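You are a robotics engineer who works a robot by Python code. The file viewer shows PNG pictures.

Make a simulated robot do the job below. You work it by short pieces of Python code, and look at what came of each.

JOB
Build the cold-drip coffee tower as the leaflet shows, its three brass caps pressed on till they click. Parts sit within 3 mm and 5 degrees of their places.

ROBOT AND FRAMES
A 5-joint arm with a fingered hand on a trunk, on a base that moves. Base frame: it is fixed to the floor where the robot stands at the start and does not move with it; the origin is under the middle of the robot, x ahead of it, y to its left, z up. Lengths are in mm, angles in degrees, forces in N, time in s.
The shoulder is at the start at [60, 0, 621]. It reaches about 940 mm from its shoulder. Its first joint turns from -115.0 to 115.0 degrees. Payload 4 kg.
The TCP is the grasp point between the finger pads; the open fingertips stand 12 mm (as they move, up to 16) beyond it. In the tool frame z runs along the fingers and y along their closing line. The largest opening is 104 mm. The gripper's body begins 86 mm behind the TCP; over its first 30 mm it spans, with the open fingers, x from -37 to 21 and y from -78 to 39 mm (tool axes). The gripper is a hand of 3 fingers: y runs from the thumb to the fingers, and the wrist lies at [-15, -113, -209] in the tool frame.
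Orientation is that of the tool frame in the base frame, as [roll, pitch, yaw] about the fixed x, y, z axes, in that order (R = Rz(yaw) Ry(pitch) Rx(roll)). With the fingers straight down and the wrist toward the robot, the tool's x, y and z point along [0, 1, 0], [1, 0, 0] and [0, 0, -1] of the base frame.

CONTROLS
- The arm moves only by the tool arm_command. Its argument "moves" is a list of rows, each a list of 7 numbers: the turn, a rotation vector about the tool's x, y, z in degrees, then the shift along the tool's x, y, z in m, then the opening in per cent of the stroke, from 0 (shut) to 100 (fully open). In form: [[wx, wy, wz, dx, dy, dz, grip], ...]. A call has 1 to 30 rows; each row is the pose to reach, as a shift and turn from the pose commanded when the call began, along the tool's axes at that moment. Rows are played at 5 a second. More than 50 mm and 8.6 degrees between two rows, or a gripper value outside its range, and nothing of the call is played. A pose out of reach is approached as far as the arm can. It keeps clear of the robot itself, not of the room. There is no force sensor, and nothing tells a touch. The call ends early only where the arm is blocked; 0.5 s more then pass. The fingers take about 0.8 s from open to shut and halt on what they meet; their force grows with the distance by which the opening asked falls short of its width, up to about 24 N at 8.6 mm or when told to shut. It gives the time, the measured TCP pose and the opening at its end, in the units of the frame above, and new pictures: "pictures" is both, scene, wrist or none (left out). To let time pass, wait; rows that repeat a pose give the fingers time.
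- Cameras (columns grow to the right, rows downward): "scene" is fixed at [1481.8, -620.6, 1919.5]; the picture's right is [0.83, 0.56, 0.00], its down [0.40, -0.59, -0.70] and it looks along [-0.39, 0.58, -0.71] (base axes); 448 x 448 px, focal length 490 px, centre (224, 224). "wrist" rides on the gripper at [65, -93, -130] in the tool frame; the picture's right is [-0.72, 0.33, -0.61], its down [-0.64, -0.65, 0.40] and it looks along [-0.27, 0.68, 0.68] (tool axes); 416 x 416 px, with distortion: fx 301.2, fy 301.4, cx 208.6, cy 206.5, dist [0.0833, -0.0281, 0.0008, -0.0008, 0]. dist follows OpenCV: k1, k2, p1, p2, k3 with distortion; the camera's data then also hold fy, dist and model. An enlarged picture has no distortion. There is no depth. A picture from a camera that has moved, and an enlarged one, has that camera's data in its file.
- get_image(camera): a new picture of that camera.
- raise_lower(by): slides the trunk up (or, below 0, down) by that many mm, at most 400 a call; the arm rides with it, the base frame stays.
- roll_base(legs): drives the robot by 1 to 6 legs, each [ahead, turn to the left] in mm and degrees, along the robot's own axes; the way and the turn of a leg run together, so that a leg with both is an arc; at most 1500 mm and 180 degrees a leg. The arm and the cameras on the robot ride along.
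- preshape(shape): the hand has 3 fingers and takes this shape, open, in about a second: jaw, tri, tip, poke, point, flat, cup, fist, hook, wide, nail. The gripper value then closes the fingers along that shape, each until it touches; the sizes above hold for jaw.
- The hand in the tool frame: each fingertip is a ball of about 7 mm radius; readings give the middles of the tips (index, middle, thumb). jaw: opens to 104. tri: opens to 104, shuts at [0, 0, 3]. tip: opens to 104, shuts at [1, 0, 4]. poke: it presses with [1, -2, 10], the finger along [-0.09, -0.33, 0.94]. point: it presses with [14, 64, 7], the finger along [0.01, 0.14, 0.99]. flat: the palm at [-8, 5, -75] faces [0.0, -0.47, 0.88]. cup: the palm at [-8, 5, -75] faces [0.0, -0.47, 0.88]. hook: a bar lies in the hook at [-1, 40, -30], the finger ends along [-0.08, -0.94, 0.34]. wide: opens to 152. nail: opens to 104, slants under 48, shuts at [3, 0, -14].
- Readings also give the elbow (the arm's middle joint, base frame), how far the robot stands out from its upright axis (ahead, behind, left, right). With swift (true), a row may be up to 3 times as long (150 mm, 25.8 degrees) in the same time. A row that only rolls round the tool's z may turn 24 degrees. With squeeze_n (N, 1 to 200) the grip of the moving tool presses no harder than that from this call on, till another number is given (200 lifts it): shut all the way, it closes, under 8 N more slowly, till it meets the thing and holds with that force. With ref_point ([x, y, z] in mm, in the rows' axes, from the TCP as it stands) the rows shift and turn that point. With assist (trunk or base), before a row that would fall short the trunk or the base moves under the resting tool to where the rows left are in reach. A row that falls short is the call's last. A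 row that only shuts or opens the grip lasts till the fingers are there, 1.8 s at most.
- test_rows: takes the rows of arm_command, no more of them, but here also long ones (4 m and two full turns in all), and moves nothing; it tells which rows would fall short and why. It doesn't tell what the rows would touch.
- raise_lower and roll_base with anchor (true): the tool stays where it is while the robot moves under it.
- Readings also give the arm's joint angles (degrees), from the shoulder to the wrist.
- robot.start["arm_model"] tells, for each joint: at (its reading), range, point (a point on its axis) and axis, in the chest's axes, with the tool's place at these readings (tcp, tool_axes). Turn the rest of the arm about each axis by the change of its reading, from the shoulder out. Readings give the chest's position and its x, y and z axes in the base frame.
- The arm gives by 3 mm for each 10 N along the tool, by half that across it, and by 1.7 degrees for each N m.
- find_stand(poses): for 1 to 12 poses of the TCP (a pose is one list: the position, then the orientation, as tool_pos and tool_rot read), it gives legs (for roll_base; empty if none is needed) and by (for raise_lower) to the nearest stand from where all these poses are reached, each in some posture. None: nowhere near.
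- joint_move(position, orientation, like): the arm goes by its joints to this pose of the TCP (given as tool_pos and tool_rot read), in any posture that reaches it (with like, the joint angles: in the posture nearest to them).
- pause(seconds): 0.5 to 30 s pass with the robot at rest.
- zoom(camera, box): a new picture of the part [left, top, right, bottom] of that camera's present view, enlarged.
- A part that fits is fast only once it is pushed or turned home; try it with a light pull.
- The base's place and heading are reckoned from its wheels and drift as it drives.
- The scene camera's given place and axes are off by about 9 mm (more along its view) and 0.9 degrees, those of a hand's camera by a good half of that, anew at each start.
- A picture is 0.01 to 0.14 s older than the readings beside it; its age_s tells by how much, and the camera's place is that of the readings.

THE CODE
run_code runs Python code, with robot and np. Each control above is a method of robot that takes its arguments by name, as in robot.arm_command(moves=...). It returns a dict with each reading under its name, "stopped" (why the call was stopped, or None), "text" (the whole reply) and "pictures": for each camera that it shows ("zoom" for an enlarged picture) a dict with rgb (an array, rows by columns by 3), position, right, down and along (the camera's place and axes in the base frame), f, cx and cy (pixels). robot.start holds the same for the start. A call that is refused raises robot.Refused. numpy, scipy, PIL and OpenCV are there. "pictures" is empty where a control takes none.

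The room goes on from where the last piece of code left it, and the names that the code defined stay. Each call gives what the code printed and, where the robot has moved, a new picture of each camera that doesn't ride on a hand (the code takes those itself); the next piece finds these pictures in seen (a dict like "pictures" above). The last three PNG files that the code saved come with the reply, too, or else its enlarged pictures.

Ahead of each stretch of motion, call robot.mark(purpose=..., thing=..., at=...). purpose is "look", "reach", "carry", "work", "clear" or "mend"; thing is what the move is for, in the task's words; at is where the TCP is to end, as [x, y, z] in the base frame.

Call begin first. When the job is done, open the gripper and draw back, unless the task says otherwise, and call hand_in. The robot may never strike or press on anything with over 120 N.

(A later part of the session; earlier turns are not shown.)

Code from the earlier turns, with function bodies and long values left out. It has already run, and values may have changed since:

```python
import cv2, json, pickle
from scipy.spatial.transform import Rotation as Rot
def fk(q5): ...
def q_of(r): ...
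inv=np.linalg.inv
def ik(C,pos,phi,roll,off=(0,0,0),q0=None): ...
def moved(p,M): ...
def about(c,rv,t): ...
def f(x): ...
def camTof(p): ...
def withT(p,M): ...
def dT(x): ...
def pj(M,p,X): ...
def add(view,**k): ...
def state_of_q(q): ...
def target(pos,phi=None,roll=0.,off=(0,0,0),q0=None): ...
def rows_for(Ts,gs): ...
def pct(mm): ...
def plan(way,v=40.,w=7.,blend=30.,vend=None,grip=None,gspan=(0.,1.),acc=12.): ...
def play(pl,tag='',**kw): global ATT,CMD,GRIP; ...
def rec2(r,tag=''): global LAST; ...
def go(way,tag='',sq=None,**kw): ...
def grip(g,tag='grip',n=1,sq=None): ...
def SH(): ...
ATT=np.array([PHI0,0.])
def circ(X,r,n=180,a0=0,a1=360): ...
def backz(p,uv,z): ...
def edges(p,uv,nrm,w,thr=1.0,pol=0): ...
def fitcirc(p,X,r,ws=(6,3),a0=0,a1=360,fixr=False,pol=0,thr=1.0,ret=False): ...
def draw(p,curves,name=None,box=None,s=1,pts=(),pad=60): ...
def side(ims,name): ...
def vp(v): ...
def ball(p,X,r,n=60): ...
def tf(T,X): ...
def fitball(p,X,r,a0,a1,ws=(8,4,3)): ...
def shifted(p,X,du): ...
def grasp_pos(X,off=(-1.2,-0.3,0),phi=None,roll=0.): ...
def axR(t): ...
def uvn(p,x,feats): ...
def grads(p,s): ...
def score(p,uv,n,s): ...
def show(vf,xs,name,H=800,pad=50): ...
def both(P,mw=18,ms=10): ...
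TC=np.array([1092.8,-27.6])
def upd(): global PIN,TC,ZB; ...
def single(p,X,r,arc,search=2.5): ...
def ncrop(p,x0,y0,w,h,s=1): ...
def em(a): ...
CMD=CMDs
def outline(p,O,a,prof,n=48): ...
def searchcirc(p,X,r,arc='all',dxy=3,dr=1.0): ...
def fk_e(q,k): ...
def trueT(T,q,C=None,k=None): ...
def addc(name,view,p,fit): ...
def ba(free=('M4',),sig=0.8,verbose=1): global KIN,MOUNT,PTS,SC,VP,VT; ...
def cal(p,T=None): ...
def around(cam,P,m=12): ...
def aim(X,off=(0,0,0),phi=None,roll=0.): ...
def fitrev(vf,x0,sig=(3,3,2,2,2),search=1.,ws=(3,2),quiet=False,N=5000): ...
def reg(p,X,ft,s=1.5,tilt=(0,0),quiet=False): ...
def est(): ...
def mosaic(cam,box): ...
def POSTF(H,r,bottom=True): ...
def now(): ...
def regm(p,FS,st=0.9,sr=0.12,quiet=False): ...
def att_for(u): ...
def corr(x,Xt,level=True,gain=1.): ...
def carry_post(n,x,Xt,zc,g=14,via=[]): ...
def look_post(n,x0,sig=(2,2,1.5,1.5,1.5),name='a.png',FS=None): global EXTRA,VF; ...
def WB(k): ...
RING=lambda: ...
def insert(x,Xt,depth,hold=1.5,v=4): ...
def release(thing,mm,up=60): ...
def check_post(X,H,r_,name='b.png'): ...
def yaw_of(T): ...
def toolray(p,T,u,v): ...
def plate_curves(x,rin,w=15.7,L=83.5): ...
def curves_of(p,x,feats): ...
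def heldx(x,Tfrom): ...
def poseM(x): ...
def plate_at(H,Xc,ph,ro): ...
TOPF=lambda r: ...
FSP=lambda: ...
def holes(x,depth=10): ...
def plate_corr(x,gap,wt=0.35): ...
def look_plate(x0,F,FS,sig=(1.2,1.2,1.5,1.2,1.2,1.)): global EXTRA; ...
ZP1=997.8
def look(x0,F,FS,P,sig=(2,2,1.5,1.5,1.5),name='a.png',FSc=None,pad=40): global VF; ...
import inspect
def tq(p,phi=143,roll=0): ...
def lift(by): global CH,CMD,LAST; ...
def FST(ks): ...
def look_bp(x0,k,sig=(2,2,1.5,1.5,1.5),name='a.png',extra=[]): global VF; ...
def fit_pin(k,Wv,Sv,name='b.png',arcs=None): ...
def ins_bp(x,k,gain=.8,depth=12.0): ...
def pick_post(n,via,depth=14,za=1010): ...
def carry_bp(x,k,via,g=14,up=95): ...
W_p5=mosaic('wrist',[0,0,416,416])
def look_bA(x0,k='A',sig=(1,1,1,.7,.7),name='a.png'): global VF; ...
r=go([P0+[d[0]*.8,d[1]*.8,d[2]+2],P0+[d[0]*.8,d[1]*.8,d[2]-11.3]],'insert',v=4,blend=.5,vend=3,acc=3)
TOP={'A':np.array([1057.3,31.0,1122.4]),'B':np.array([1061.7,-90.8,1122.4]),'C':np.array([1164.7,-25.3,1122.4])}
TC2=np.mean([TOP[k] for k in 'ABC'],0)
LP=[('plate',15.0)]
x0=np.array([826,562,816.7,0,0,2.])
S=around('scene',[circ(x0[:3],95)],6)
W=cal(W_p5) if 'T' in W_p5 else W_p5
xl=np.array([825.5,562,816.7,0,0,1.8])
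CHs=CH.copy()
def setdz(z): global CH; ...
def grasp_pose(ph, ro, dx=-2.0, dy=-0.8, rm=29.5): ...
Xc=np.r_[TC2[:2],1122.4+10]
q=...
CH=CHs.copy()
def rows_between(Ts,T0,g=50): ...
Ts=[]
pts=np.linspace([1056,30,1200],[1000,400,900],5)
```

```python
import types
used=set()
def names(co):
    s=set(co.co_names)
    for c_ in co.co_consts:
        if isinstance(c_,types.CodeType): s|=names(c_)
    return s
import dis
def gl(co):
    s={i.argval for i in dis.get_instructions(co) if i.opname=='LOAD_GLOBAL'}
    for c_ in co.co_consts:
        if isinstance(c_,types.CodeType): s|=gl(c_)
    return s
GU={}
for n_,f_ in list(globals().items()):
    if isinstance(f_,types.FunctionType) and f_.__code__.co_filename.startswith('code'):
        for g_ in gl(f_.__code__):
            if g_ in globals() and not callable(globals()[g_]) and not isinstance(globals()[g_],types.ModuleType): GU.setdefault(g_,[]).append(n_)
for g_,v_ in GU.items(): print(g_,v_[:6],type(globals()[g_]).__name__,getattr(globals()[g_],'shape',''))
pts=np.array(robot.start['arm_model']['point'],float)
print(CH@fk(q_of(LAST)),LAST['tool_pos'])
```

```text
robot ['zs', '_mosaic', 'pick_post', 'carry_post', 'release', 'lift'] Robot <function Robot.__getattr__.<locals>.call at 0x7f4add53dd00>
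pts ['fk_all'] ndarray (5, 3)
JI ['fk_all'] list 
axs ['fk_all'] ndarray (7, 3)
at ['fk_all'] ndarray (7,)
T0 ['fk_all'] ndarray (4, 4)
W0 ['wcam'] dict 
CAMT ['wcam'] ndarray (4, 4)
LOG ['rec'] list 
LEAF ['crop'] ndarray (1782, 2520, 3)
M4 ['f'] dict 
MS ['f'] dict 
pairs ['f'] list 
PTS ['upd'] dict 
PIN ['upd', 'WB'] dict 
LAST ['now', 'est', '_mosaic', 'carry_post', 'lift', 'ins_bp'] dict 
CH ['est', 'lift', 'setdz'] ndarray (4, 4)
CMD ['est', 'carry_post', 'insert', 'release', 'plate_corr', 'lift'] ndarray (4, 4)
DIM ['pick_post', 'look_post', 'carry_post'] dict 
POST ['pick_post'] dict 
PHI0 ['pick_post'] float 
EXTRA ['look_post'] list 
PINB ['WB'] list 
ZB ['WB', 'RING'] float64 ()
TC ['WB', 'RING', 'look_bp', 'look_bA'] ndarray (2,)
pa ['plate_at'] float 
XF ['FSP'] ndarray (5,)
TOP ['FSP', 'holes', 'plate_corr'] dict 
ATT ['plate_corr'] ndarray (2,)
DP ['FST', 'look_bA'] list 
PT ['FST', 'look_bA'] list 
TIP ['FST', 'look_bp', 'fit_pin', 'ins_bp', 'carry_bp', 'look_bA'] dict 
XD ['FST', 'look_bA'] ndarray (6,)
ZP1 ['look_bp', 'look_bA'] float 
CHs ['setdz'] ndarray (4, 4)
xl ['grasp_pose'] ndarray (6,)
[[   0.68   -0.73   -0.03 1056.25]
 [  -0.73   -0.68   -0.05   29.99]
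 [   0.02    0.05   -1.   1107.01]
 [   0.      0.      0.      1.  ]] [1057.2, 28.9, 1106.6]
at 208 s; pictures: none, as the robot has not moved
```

```python
GU={}
for n_,f_ in list(globals().items()):
    if isinstance(f_,types.FunctionType) and f_.__globals__ is globals():
        for g_ in gl(f_.__code__):
            if g_ in globals() and not callable(globals()[g_]) and not isinstance(globals()[g_],types.ModuleType): GU.setdefault(g_,[]).append(n_)
print(sorted(GU))
print(target.__globals__ is globals(), target.__code__.co_filename, gl(target.__code__), gl(trueT.__code__),gl(plan.__code__),gl(play.__code__))
Ts=[]
for p_ in np.linspace([1056,30,1200],[1000,400,900],5): Ts.append(target(p_,141,0)[0])
for s_ in np.linspace(0,1,21)[1:]:
    T_,q_=target(np.array([1000,400,900.])+s_*np.array([0,0,-20]),141+78*s_,-171.3*s_);Ts.append(T_)
print(q_)
r=robot.test_rows(moves=rows_between(Ts,CMD))
print(r['text'])
```

```text
['ATT', 'Bnow', 'CAM0', 'CAMT', 'CH', 'CHs', 'CMD', 'DIM', 'DIST', 'DP', 'EXTRA', 'GMAX', 'GRIP', 'JI', 'KIN', 'KNOWN', 'KS', 'LAST', 'LEAF', 'LEV', 'LOG', 'M4', 'MOUNT', 'MS', 'OBS', 'PHI0', 'PIN', 'PINB', 'POST', 'PT', 'PTS', 'RNG', 'S0', 'SC', 'SIZES', 'Sc', 'T0', 'TC', 'TIP', 'TOBS', 'TOP', 'VERT', 'VIEWS', 'VL', 'VP', 'VT', 'W0', 'XD', 'XF', 'ZB', 'ZP1', 'at', 'axs', 'pa', 'pairs', 'pts', 'robot', 'xl']
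True <string> {'Exception', 'np', 'CH', 'float', 'ik', 'fk', 'PHI0'} {'CH', 'fk_e', 'inv', 'KIN'} {'np', 'len', 'range', 'SH', 'CMD', 'GRIP', 'float', 'min', 'int', 'target', 'ATT', 'max', 'list'} {'print', 'rec2', 'KNOWN', 'range', 'len', 'min', 'robot', 'rows_for'}
[  16.16   50.14   82.69   86.17 -171.3 ]
every row is in reach
fingertips at the last pose, as now bent (base frame): [[1025.0, 406.0, 876.0], [1025.0, 389.0, 875.0], [974.0, 401.0, 875.0]]
at 208 s; pictures: scene
```

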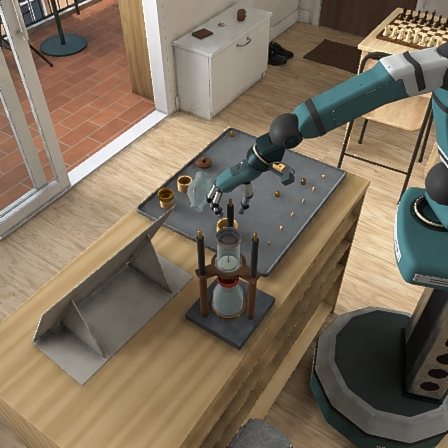

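```python
Ts=[]
for p_ in np.linspace([1056,30,1200],[1000,400,900],5): Ts.append(target(p_,141,0)[0])
for s_ in np.linspace(0,1,21)[1:]:
    T_,q_=target(np.array([1000,400,900.])+s_*np.array([-108,0,-20]),141+78*s_,-171.3*s_);Ts.append(T_)
print(q_)
T_,q_=target(np.array([892,400,835.]),221,-171.3);Ts.append(T_);print(q_)
r=robot.test_rows(moves=rows_between(Ts,CMD))
print(r['text'])
Tp,qp=grasp_pose(141,0);print(Tp[:3,3],qp,tf(inv(Tp),xl[:3]))
```

```text
[  17.44   71.84   39.64  107.52 -171.3 ]
[  17.44   80.4    30.9   109.7  -171.3 ]
every row is in reach
fingertips at the last pose, as now bent (base frame): [[917.0, 406.0, 832.0], [917.0, 389.0, 831.0], [866.0, 401.0, 830.0]]
[795.74 566.86 822.72] [35.84 53.12 88.38 -0.5   0.  ] [ -2.   -30.28   4.97]
at 208 s; pictures: scene
```

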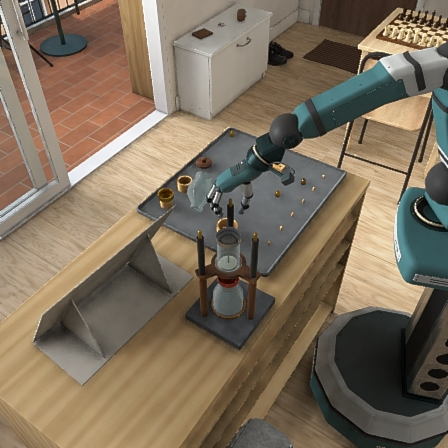

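```python
Xw=tf(Tp,[-2,-0.8,6])
G=aim(Xw,(-2,-0.8,6),141.,0.);print(G)
robot.mark(purpose='reach',thing='light plate',at=list(G))
P0=CMD[:3,3].copy()
r=go([(P0+[0,0,85],*ATT),(np.array([980,190,1175.]),141.,0.),(G+[0,0,110],141.,0.),(G+[0,0,22],141.,0.)],'to plate',v=42,blend=[22,80,50],grip=pct(40),gspan=(.3,.7),vend=5)
def look_lp(x0,sig,FS=None,name='a.png',F=None,FSc=None,rw=92):
    global VF
    F=F or LP;FSc=FSc or F
    Sv=around('scene',[circ(x0[:3],92),circ(x0[:3]-[0,0,30],85)],6);Wr=around('wrist',[circ(x0[:3],rw),circ(x0[:3]-[0,0,30],rw)]+([circ(np.r_[TC[:2],ZP1],85)] if FS else []),6)
    if FS: Wr=regm(Wr,FS)
    x=fitrev([(Wr,F),(Sv,FSc)],x0,sig=sig);print('in tool',tf(inv(now()),x[:3]))
    ex=[c for xx,ft in (FS or []) for c in curves_of(Wr,np.array(xx,float),ft)]
    a=draw(Wr,curves_of(Wr,x,F)+ex,pad=20);s=min(1050/a.shape[1],950/a.shape[0]);b=draw(Sv,curves_of(Sv,x,FSc),pad=50);sb=min(820/b.shape[1],950/b.shape[0])
    side([cv2.resize(a,None,fx=s,fy=s,interpolation=cv2.INTER_AREA),cv2.resize(b,None,fx=sb,fy=sb,interpolation=cv2.INTER_CUBIC)],name);VF=(Wr,Sv);return x
LP=[('plate',15.6)]
x=look_lp(xl,(1.5,1.5,.4,.1,.1,1.));print(x)
```

```text
[794.99 567.23 821.59]
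to plate t 213.1 cmd [794.99 567.23 843.59] err [ 0.51  0.57 -0.39] rerr [ 0.01 -0.    0.1 ] gap 38.7 q [35.8 50.8 89.1  1.2 -0.1] chest [1501.4, 454.9, 1108.2] 
fit [825.09 562.34 816.3    0.03   0.05   2.03] ['78/240', '138/240']
in tool [ -2.33 -29.48  25.99]
[825.09 562.34 816.3    0.03   0.05   2.03]
at 213 s; pictures: scene, a.png
```

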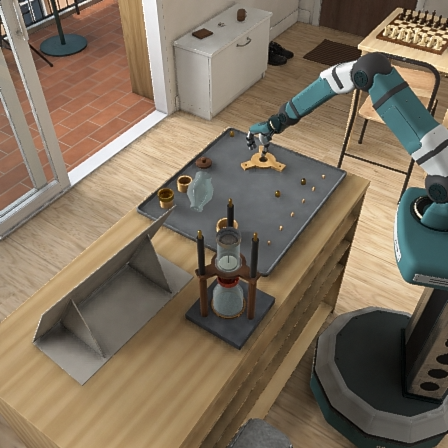

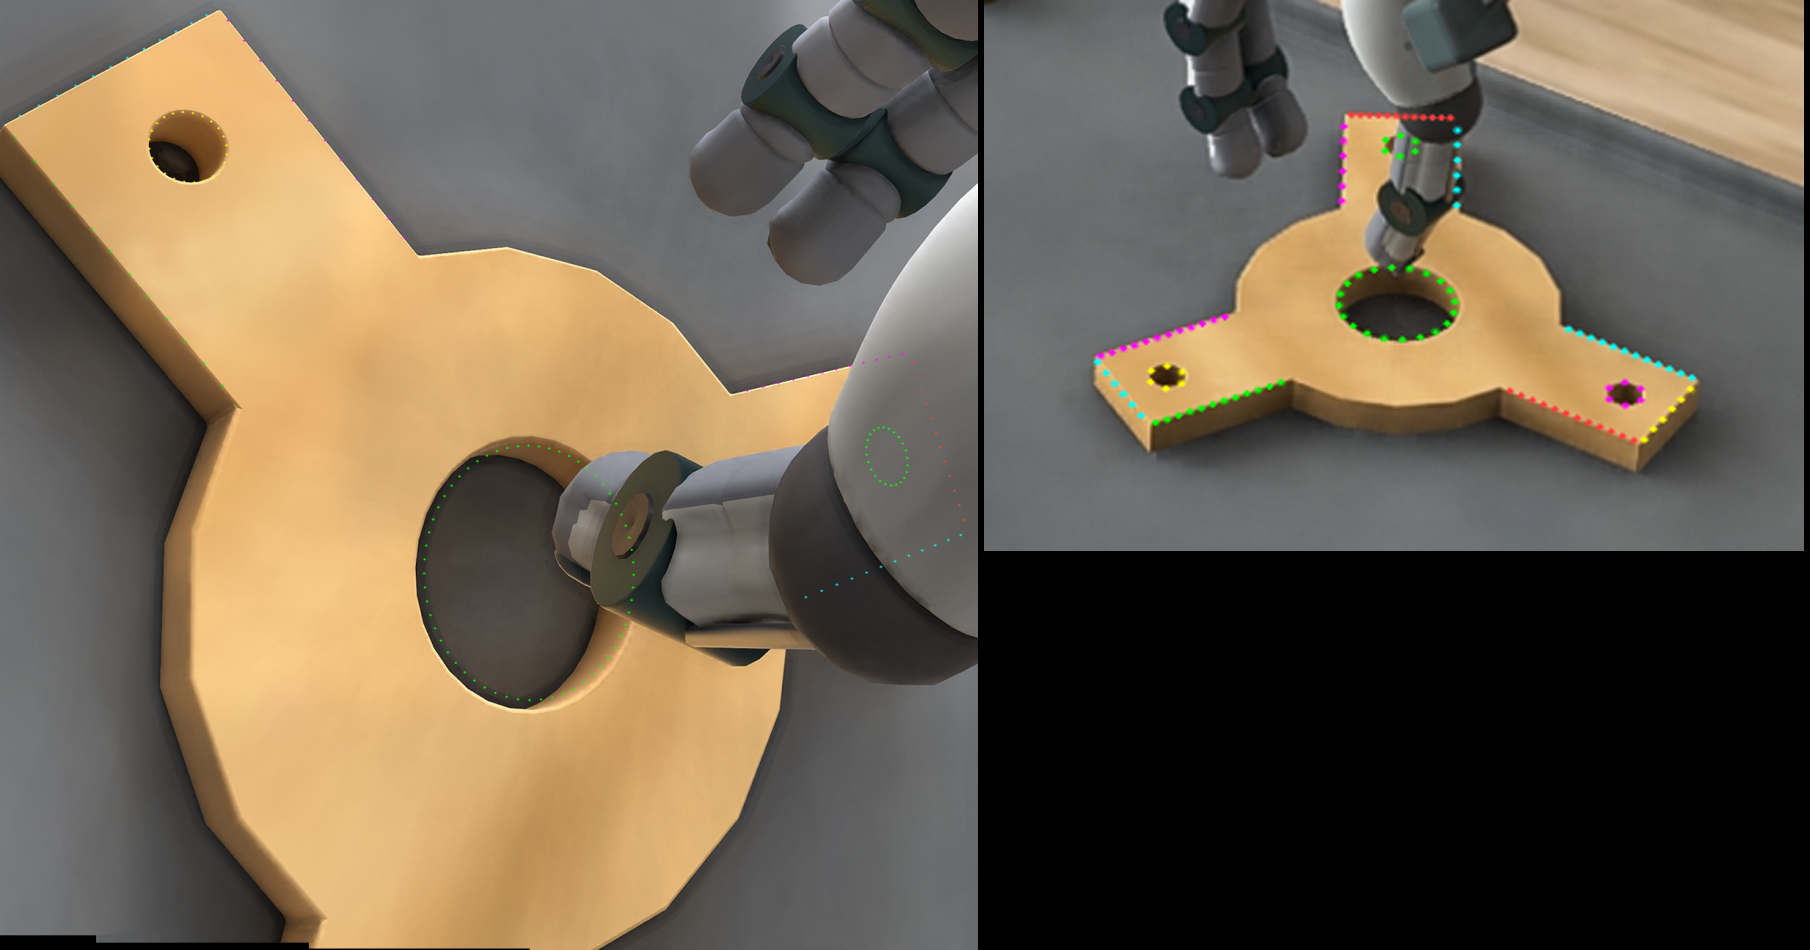

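```python
LP=[('plate',16.8)]
P0=CMD[:3,3].copy()
r=go([P0+[0,0,-21.2]],'down',v=10,vend=3)
print(tf(inv(now()),x[:3]))
r=grip(0,sq=14)
x=look_lp(x,(1,1,.5,.5,.5,1.));print(x);Tg=now()
```

```text
down t 214.0 cmd [794.99 567.23 822.39] err [ 0.71 -0.53 -0.59] rerr [ 0.01 -0.    0.1 ] gap 38.7 q [35.8 53.3 88.2 -0.5 -0.1] chest [1501.2, 454.9, 1108.2] 
[ -2.67 -29.41   5.72]
grip t 215.4 cmd [794.99 567.23 822.39] err [ 0.81 -0.63 -1.09] rerr [ 0.01 -0.    0.1 ] gap 22.9 q [35.8 53.4 88.2 -0.6  0. ] chest [1501.2, 454.8, 1108.2] 
tips [[5.6, 15.9, 3.8], [-10.5, 16.5, 3.4], [0.0, -20.0, 1.8]]
fit [825.03 561.8  816.53   0.22   0.31   1.27] ['81/240', '136/240']
in tool [ -2.21 -29.35   4.9 ]
[825.03 561.8  816.53   0.22   0.31   1.27]
at 215 s; pictures: scene, a.png
```

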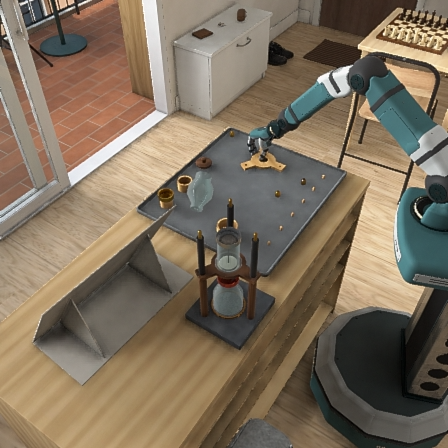

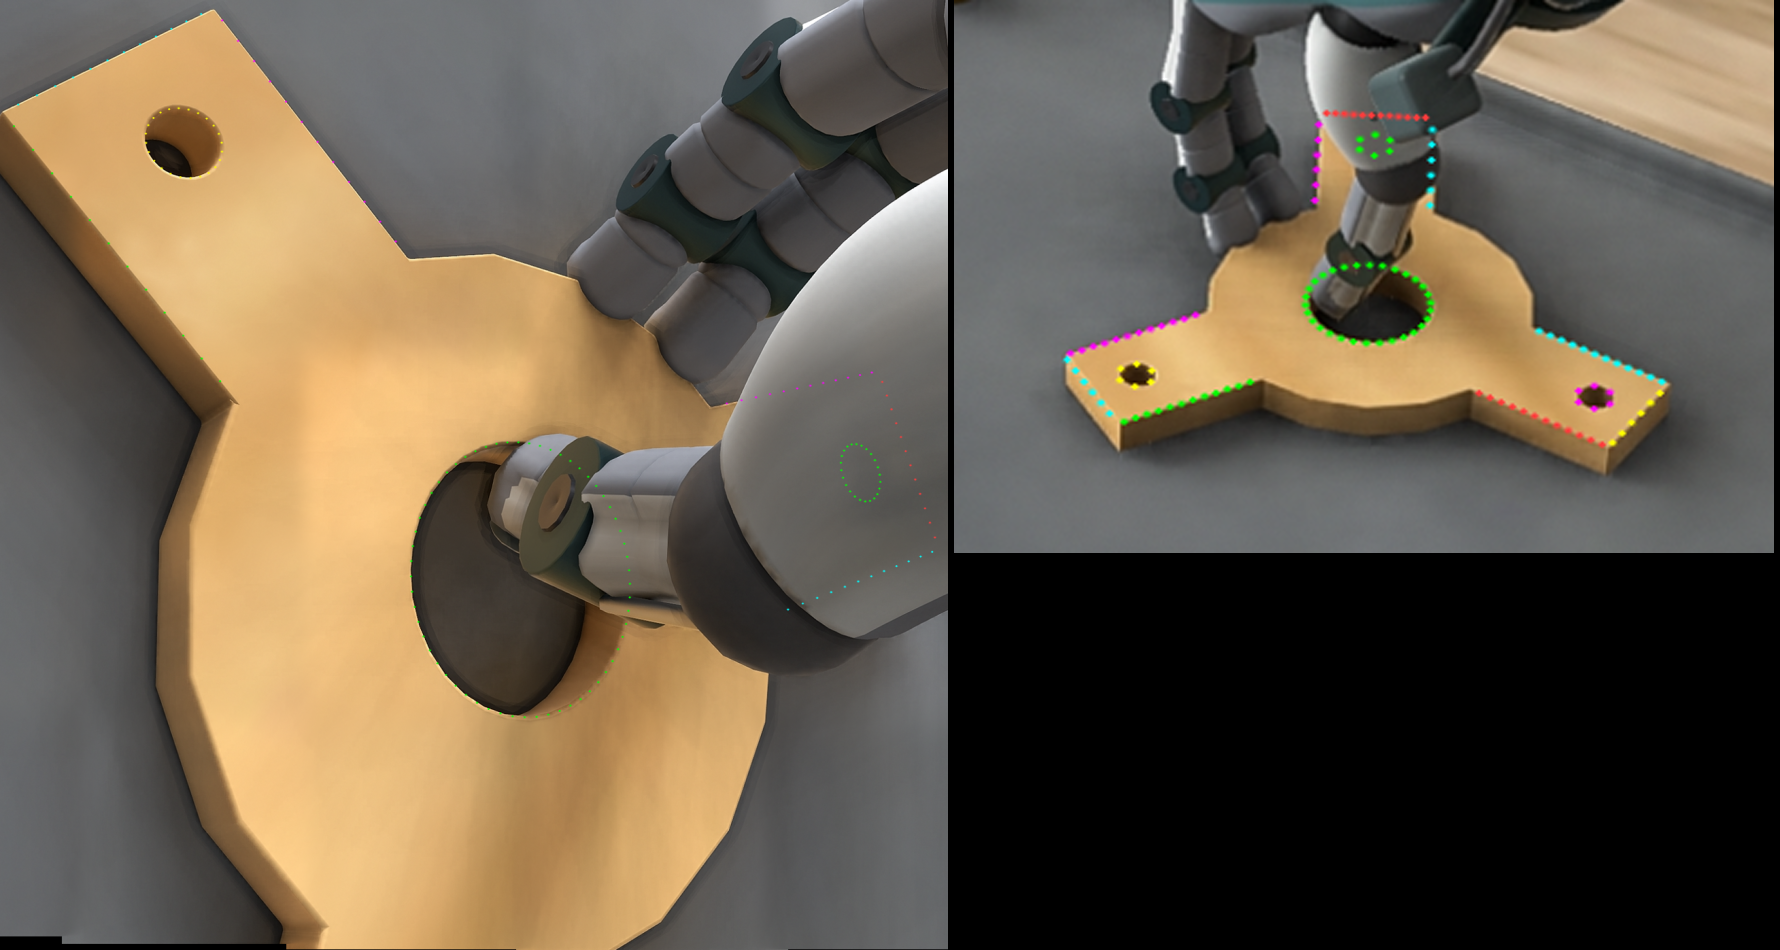

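```python
robot.mark(purpose='carry',thing='light plate',at=[1111,-5,1138])
P0=CMD[:3,3].copy()
r=go([P0+[0,0,15]],'lift',v=8,vend=5)
print(LAST['fingertips'])
x=look_lp(heldx(x,Tg),(1,1,1.5,1.5,1.5,1.));print(x);Tg=now()
H=inv(Tg)@poseM(x);print(H[:3,2])
```

```text
lift t 216.3 cmd [794.99 567.23 837.39] err [-0.19 -0.83 -0.29] rerr [ 0.01 -0.    0.1 ] gap 22.6 q [35.8 51.5 88.6  0.9  0. ] chest [1501.2, 454.9, 1108.2] 
[[5.6, 15.9, 3.8], [-10.5, 16.5, 3.4], [0.0, -20.0, 1.8]]
fit [824.41 562.01 831.62   0.65   1.14   1.65] ['80/240', '139/240']
in tool [ -2.42 -29.33   5.65]
[824.41 562.01 831.62   0.65   1.14   1.65]
[ 0.01  0.01 -1.  ]
at 216 s; pictures: scene, a.png
```

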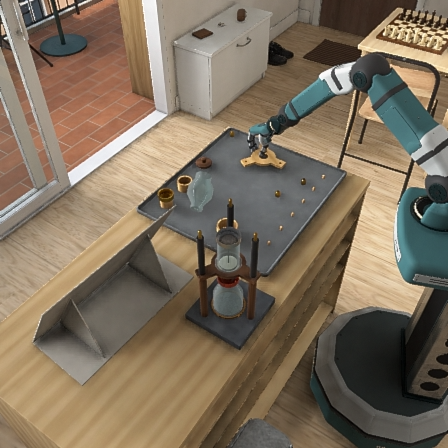

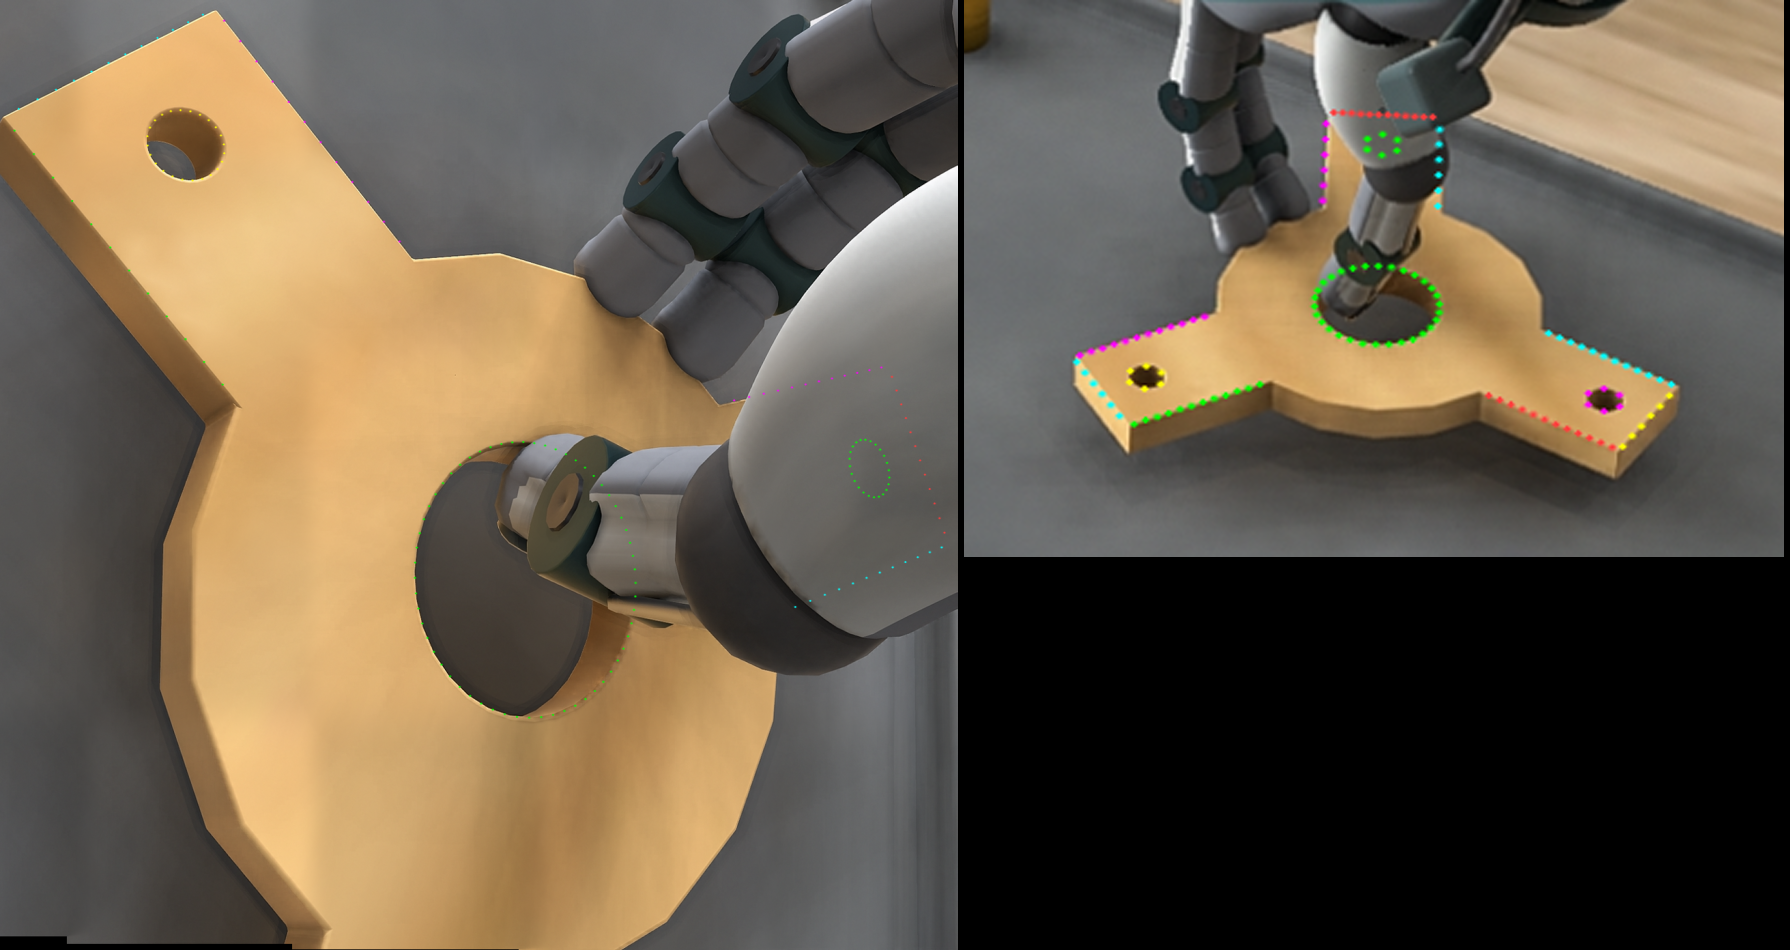

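```python
r=lift(290)
CH[2,3]=r['chest position'][2];CMD[2,3]+= (r['chest position'][2]-1108.2-290);print(CMD[:3,3],CH@fk(q_of(LAST)))
x=look_lp(heldx(x,Tg),(1,1,1.5,1.5,1.5,1.));print(x);Tg=now()
H=inv(Tg)@poseM(x);print(H[:3,2],H[:3,3])
Xc=np.r_[TC2[:2],1176.]
for ph in (216,217,218,219):
    print(ph,[ (ro,)+tuple(np.round(plate_at(H,Xc,ph,ro)[:2],1)) for ro in (-171.3,-170)])
```

```text
lift None 220.2 chest [1502.8, 455.9, 1394.7] dz 286.5 tool [793.9, 566.0, 1126.9] cmd [ 794.99  567.23 1127.39]
[ 794.99  567.23 1123.89] [[  -0.23   -0.97   -0.04  794.32]
 [  -0.97    0.23    0.01  566.74]
 [   0.      0.04   -1.   1126.12]
 [   0.      0.      0.      1.  ]]
fit [ 824.74  562.5  1120.99   -0.25    1.18    2.42] ['63/240', '103/240']
in tool [ -3.18 -29.92   5.02]
[ 824.74  562.5  1120.99   -0.25    1.18    2.42]
[-0.01  0.02 -1.  ] [ -3.18 -29.92   5.02]
216 [(-171.3, np.float64(5.9), np.float64(1.1)), (-170, np.float64(6.6), np.float64(0.2))]
217 [(-171.3, np.float64(5.7), np.float64(1.1)), (-170, np.float64(6.5), np.float64(0.2))]
218 [(-171.3, np.float64(5.7), np.float64(1.1)), (-170, np.float64(6.5), np.float64(0.2))]
219 [(-171.3, np.float64(5.9), np.float64(1.1)), (-170, np.float64(6.6), np.float64(0.2))]
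at 220 s; pictures: scene, a.png
```

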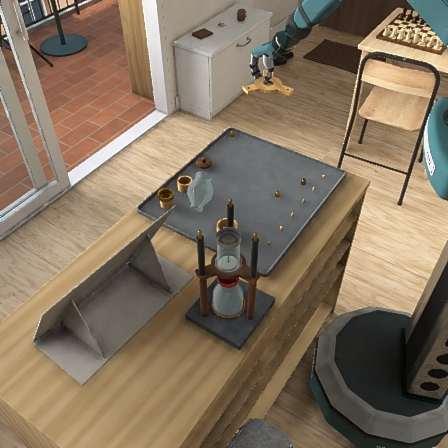

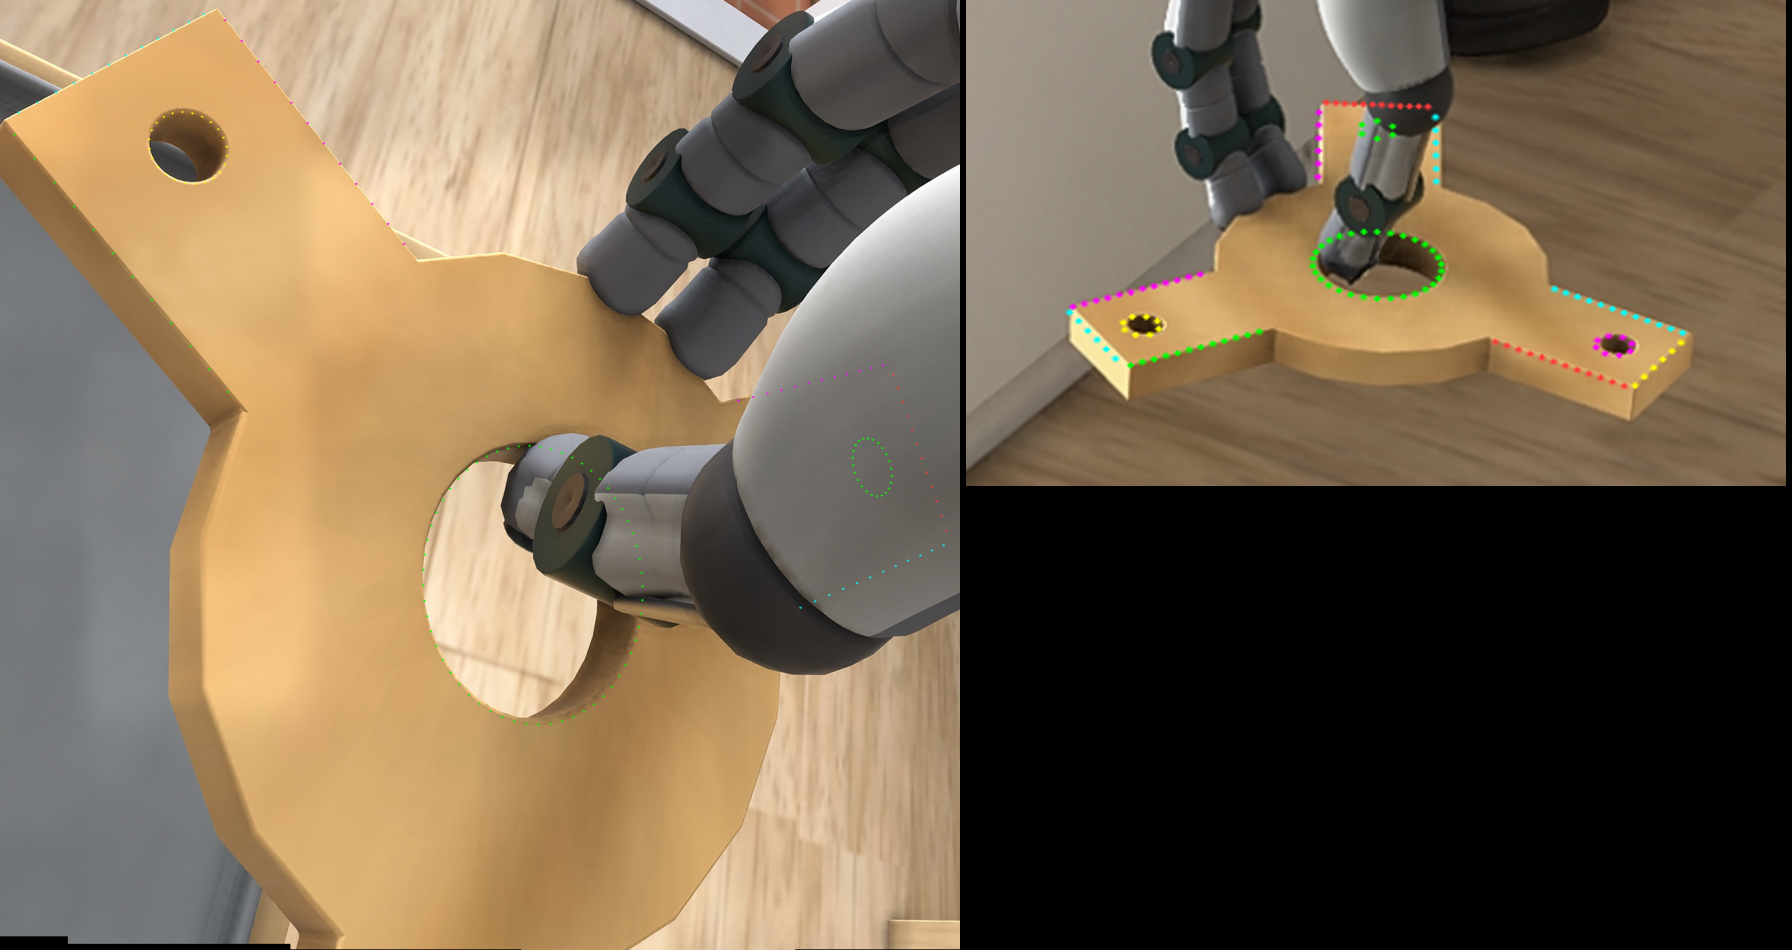

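```python
CMD[2,3]=1127.39
print(LAST['text'])
r2=robot.get_image(camera='scene');print({k:v for k,v in r2.items() if k not in('pictures','text')})
print(CH,SH() if callable(SH) else SH)
T_,q_=target(CMD[:3,3],*ATT);print(q_,q_of(LAST), np.degrees(Rot.from_matrix(T_[:3,:3].T@CMD[:3,:3]).as_rotvec()))
```

```text
time_s: 220.2
tool_pos: [793.9, 566.0, 1126.9]
tool_rot: [178.0, 0.0, -103.0]
finger_gap: 22.5
shape: jaw
fingertips: [[5.6, 15.9, 3.8], [-10.8, 17.2, 4.2], [-1.1, -18.5, 1.8]]
joint angles: [35.8, 51.2, 0.0, 88.7, 0.0, 1.0, 0.0]
elbow: [1164.5, 499.1, 1577.8]
trunk travel left (down, up): [-912.0, 78.0]
robot x, y, heading: [1501.4, 454.4, -157.4]
stands out: [653.0, 286.0, 326.0, 426.0]
chest position: [1502.8, 455.9, 1394.7]
chest axes: [[-0.9221, -0.387, -0.0001], [0.387, -0.9221, 0.0], [-0.0001, -0.0001, 1.0]]
{'stopped': None, 'taken': ''}
[[  -0.92    0.39    0.   1501.9 ]
 [  -0.39   -0.92   -0.    454.3 ]
 [  -0.      0.      1.   1394.7 ]
 [   0.      0.      0.      1.  ]] [1446.57  431.1  1394.7 ]
[35.85 51.   88.8   1.2   0.  ] [35.8 51.2 88.7  1.   0. ] [-0. -0.  0.]
at 220 s; pictures: none, as the robot has not moved
```

```python
H[:3,3]=[-2.5,-29.4,5.5]
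Pl=aim(Xc,H[:3,3],217.5,-170.5);print(Pl)
P0=CMD[:3,3].copy()
way=[(np.array([960,330,1185.]),180.,-90.),(np.array([Pl[0],Pl[1]+25,1215.]),217.5,-170.5),(Pl,217.5,-170.5)]
kw=dict(v=36,w=7.5,blend=[120,25],vend=5)
pl=plan(way,**kw)
edge=np.array([[83.5*np.cos(a)-s*15.7*np.sin(a),83.5*np.sin(a)+s*15.7*np.cos(a),-10] for a in np.radians([0,120,240]) for s in (-1,1)])
prev=CMD
for T_ in pl[0]:
    E_=tf(T_@H,edge);dd=np.hypot(*(E_[:,:2]-TC2[:2]).T)
    D_=inv(prev)@T_;prev=T_
    print(np.round(T_[:3,3]),'low',E_[:,2].min().round(),'near',dd.min().round(),'step',np.linalg.norm(D_[:3,3]).round(1),np.degrees(np.linalg.norm(Rot.from_matrix(D_[:3,:3]).as_rotvec())).round(1),np.round(ik(inv(CH)@T_)[0]) if False else '')
print(len(pl[0]));print([np.round(v,1) for v in pl[2]][-3:] if len(pl)>2 else '')
if len(pl[0])<=30: print(robot.test_rows(moves=rows_between(pl[0],CMD,0))['text'])
else: print(robot.test_rows(moves=rows_between(pl[0][1::2]+[pl[0][-1]],CMD,0))['text'])
```

```text
[1112.79   -6.38 1180.7 ]
[ 799.  562. 1129.] low 1111.0 near 581.0 step 6.8 2.7 
[ 806.  551. 1131.] low 1111.0 near 567.0 step 12.9 5.0 
[ 816.  537. 1135.] low 1111.0 near 547.0 step 18.0 7.1 
[ 826.  522. 1138.] low 1111.0 near 529.0 step 18.5 7.4 
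[ 837.  507. 1142.] low 1112.0 near 512.0 step 18.4 7.4 
[ 847.  492. 1146.] low 1113.0 near 497.0 step 18.3 7.5 
[ 857.  478. 1149.] low 1116.0 near 483.0 step 18.1 7.5 
[ 867.  463. 1153.] low 1119.0 near 471.0 step 18.0 7.5 
[ 877.  449. 1156.] low 1122.0 near 460.0 step 17.9 7.5 
[ 887.  435. 1160.] low 1126.0 near 447.0 step 17.8 7.5 
[ 897.  420. 1163.] low 1131.0 near 436.0 step 17.7 7.5 
[ 907.  406. 1166.] low 1136.0 near 426.0 step 17.7 7.5 
[ 916.  392. 1170.] low 1141.0 near 417.0 step 17.8 7.5 
[ 926.  377. 1173.] low 1142.0 near 408.0 step 17.8 7.5 
[ 935.  362. 1176.] low 1143.0 near 401.0 step 17.9 7.5 
[ 945.  347. 1178.] low 1143.0 near 393.0 step 18.0 7.5 
[ 954.  331. 1181.] low 1144.0 near 376.0 step 18.1 7.4 
[ 963.  316. 1184.] low 1145.0 near 351.0 step 18.3 7.4 
[ 972.  300. 1186.] low 1145.0 near 326.0 step 18.4 7.4 
[ 981.  284. 1188.] low 1146.0 near 302.0 step 18.6 7.3 
[ 990.  267. 1190.] low 1147.0 near 277.0 step 18.8 7.3 
[ 999.  250. 1192.] low 1148.0 near 254.0 step 19.0 7.2 
[1007.  233. 1194.] low 1150.0 near 231.0 step 19.3 7.2 
[1016.  216. 1196.] low 1151.0 near 209.0 step 19.6 7.1 
[1025.  198. 1198.] low 1153.0 near 184.0 step 19.7 7.1 
[1033.  181. 1199.] low 1155.0 near 159.0 step 19.7 7.0 
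[1042.  163. 1201.] low 1158.0 near 136.0 step 19.7 7.0 
[1051.  145. 1203.] low 1161.0 near 114.0 step 19.8 6.9 
[1059.  128. 1205.] low 1165.0 near 95.0 step 19.9 6.9 
[1068.  110. 1206.] low 1168.0 near 79.0 step 20.0 6.9 
[1077.   92. 1208.] low 1172.0 near 67.0 step 20.1 6.8 
[1086.   74. 1210.] low 1176.0 near 62.0 step 20.2 6.8 
[1095.   55. 1211.] low 1181.0 near 64.0 step 20.4 6.7 
[1104.   37. 1213.] low 1185.0 near 58.0 step 20.6 6.7 
[1112.   15. 1206.] low 1181.0 near 67.0 step 24.8 6.1 
[1113.   -0. 1189.] low 1166.0 near 79.0 step 22.0 1.6 
[1113.   -6. 1181.] low 1157.0 near 83.0 step 10.7 0.4 
37
[array([1111.6,   14.5, 1205.7,  217.2, -169.9]), array([1112.8,   -0.1, 1189.3,  217.5, -170.5]), array([1112.8,   -6.4, 1180.7,  217.5, -170.5])]
would fall short: row 13, 14, 15, 16, 17, 18, 19 (row 13: the arm can't take that pose from this posture; short by 41.0 mm and 338.0 degrees; another posture of the arm reaches the last pose; with assist the robot looks for a place from which the rows are in reach)
fingertips at the last pose, as now bent (base frame): [[1119.0, 9.0, 1178.0], [1132.0, -2.0, 1176.0], [1101.0, -22.0, 1179.0]]
at 220 s; pictures: scene
```

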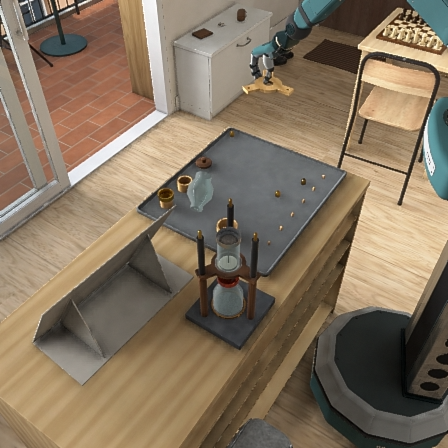

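```python
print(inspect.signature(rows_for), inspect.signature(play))
_rows_for0=rows_for
def unwrap_rows(rows):
    rows=[list(r_) for r_ in rows];prev=np.zeros(3)
    for r_ in rows:
        v=np.array(r_[:3]);n=np.linalg.norm(v)
        if n>1e-6:
            alt=v*(n-360)/n
            if np.linalg.norm(alt-prev)<np.linalg.norm(v-prev): v=alt
        r_[:3]=[float(a) for a in v];prev=v
    return rows
def rows_for(*a,**k): return unwrap_rows(_rows_for0(*a,**k))
way=[(np.array([960,330,1185.]),180.,-90.),(np.array([1075,90,1212.]),207.,-150.)]
for w_ in (7.5,8.0,8.3):
    pl=plan(way,v=36,w=w_,blend=[120],vend=6);print(w_,len(pl[0]))
rw=unwrap_rows(rows_between(pl[0],CMD,0));print(np.round(rw[-1],3),np.linalg.norm(np.diff(np.array(rw)[:,:3],axis=0),axis=1).round(1))
print([round(np.degrees(np.linalg.norm(Rot.from_matrix(a[:3,:3].T@b[:3,:3]).as_rotvec())),1) for a,b in zip(pl[0][:-1],pl[0][1:])])
if len(rw)<=30: print(robot.test_rows(moves=rw)['text'])
```

```text
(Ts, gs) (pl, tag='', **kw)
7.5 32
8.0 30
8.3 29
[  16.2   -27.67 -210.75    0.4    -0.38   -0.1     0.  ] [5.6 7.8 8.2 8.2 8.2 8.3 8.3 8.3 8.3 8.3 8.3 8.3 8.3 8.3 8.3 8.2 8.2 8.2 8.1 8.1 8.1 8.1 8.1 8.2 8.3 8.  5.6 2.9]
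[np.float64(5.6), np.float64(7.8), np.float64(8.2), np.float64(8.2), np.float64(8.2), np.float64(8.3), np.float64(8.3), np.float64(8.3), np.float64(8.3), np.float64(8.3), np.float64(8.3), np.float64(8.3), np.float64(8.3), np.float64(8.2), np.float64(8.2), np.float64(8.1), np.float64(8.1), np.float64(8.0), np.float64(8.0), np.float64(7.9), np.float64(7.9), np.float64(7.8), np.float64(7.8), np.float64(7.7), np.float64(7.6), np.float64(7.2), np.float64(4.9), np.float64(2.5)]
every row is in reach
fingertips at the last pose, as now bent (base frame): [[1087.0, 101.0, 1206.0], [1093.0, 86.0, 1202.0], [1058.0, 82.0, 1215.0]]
at 220 s; pictures: scene
```

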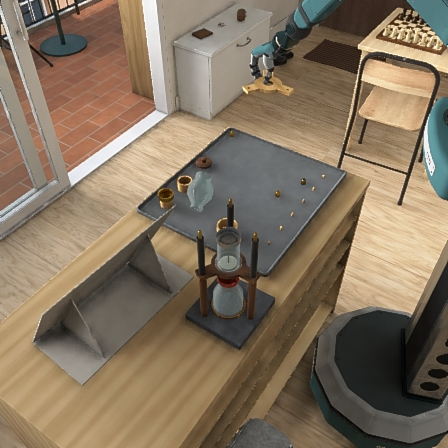

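```python
pl=plan(way,v=36,w=8.0,blend=[120],vend=6)
assert len(pl[0])<=30
rw=rows_for(pl[0],pl[1]);print(np.round(rw[-1],3))
r=play(pl,'swing')
print(LAST['fingertips'],LAST['stopped'])
def xof(M):
    a=M[:3,2];t=np.cross([0,0,1],a)[:2];t=t/max(np.linalg.norm(t),1e-9)*np.degrees(np.arccos(min(1,a[2])));Rz=axR(t).T@M[:3,:3]
    return np.r_[M[:3,3],t,np.degrees(np.arctan2(Rz[1,0],Rz[0,0]))]
x0=xof(now()@H);print(x0)
x=look_lp(x0,(1.5,1.5,1.5,1.5,1.5,1.5));print(x)
H2=inv(now())@poseM(x);print(H2[:3,2],H2[:3,3],np.degrees(Rot.from_matrix(H[:3,:3].T@H2[:3,:3]).as_rotvec()))
```

```text
[  16.2   -27.67 -210.75    0.4    -0.38   -0.1     0.  ]
swing t 226.7 cmd [1075.   90. 1212.] err [ 1.8  0.3 -0.1] rerr [0.07 0.03 0.06] gap 0.0 q [ -23.4   47.    76.9   82.9 -149.9] chest [1503.0, 455.9, 1394.8] 
[[6.5, 3.9, 3.6], [-9.7, 2.7, 3.5], [0.2, -3.5, 1.8]] None
[1049.25   78.69 1213.7     8.04   17.87 -144.12]
fit [1050.4    79.32 1213.83    9.44   16.92 -144.22] ['48/240', '22/240']
in tool [ -2.24 -28.16   5.14]
[1050.4    79.32 1213.83    9.44   16.92 -144.22]
[-0.02 -0.01 -1.  ] [ -2.24 -28.16   5.14] [-0.57  1.56  0.18]
at 227 s; pictures: scene, a.png
```

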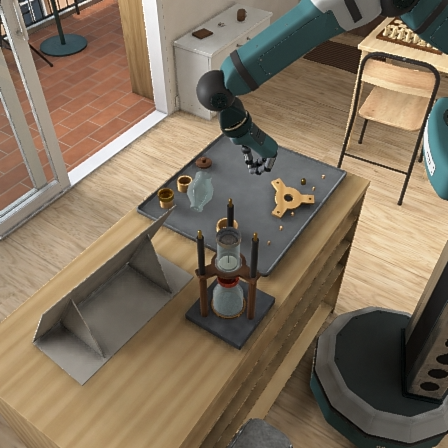

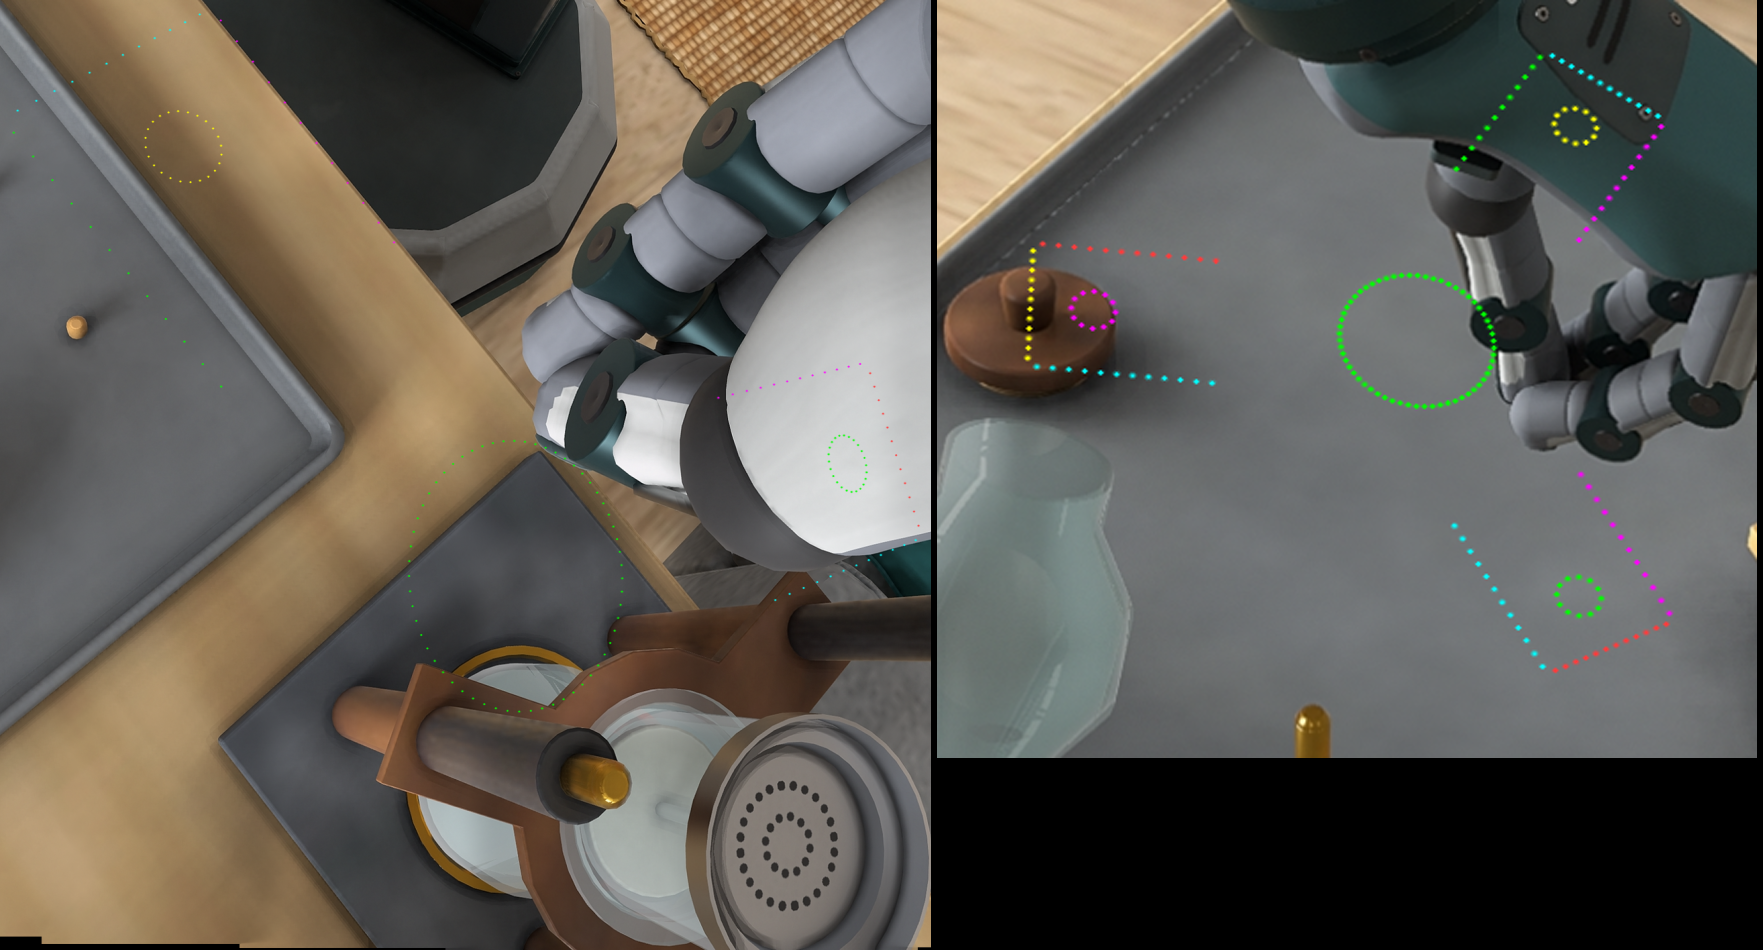

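```python
S=mosaic('scene',[130,115,360,285])
print(S['rgb'].shape)
from PIL import Image
Image.fromarray(S['rgb']).save('a.png')
W=mosaic('wrist',[0,0,416,416]);W_drop=W
Image.fromarray(cv2.resize(W['rgb'],None,fx=.5,fy=.5,interpolation=cv2.INTER_AREA)).save('b.png')
```

```text
(1020, 1380, 3)
at 227 s; pictures: a.png, b.png
```

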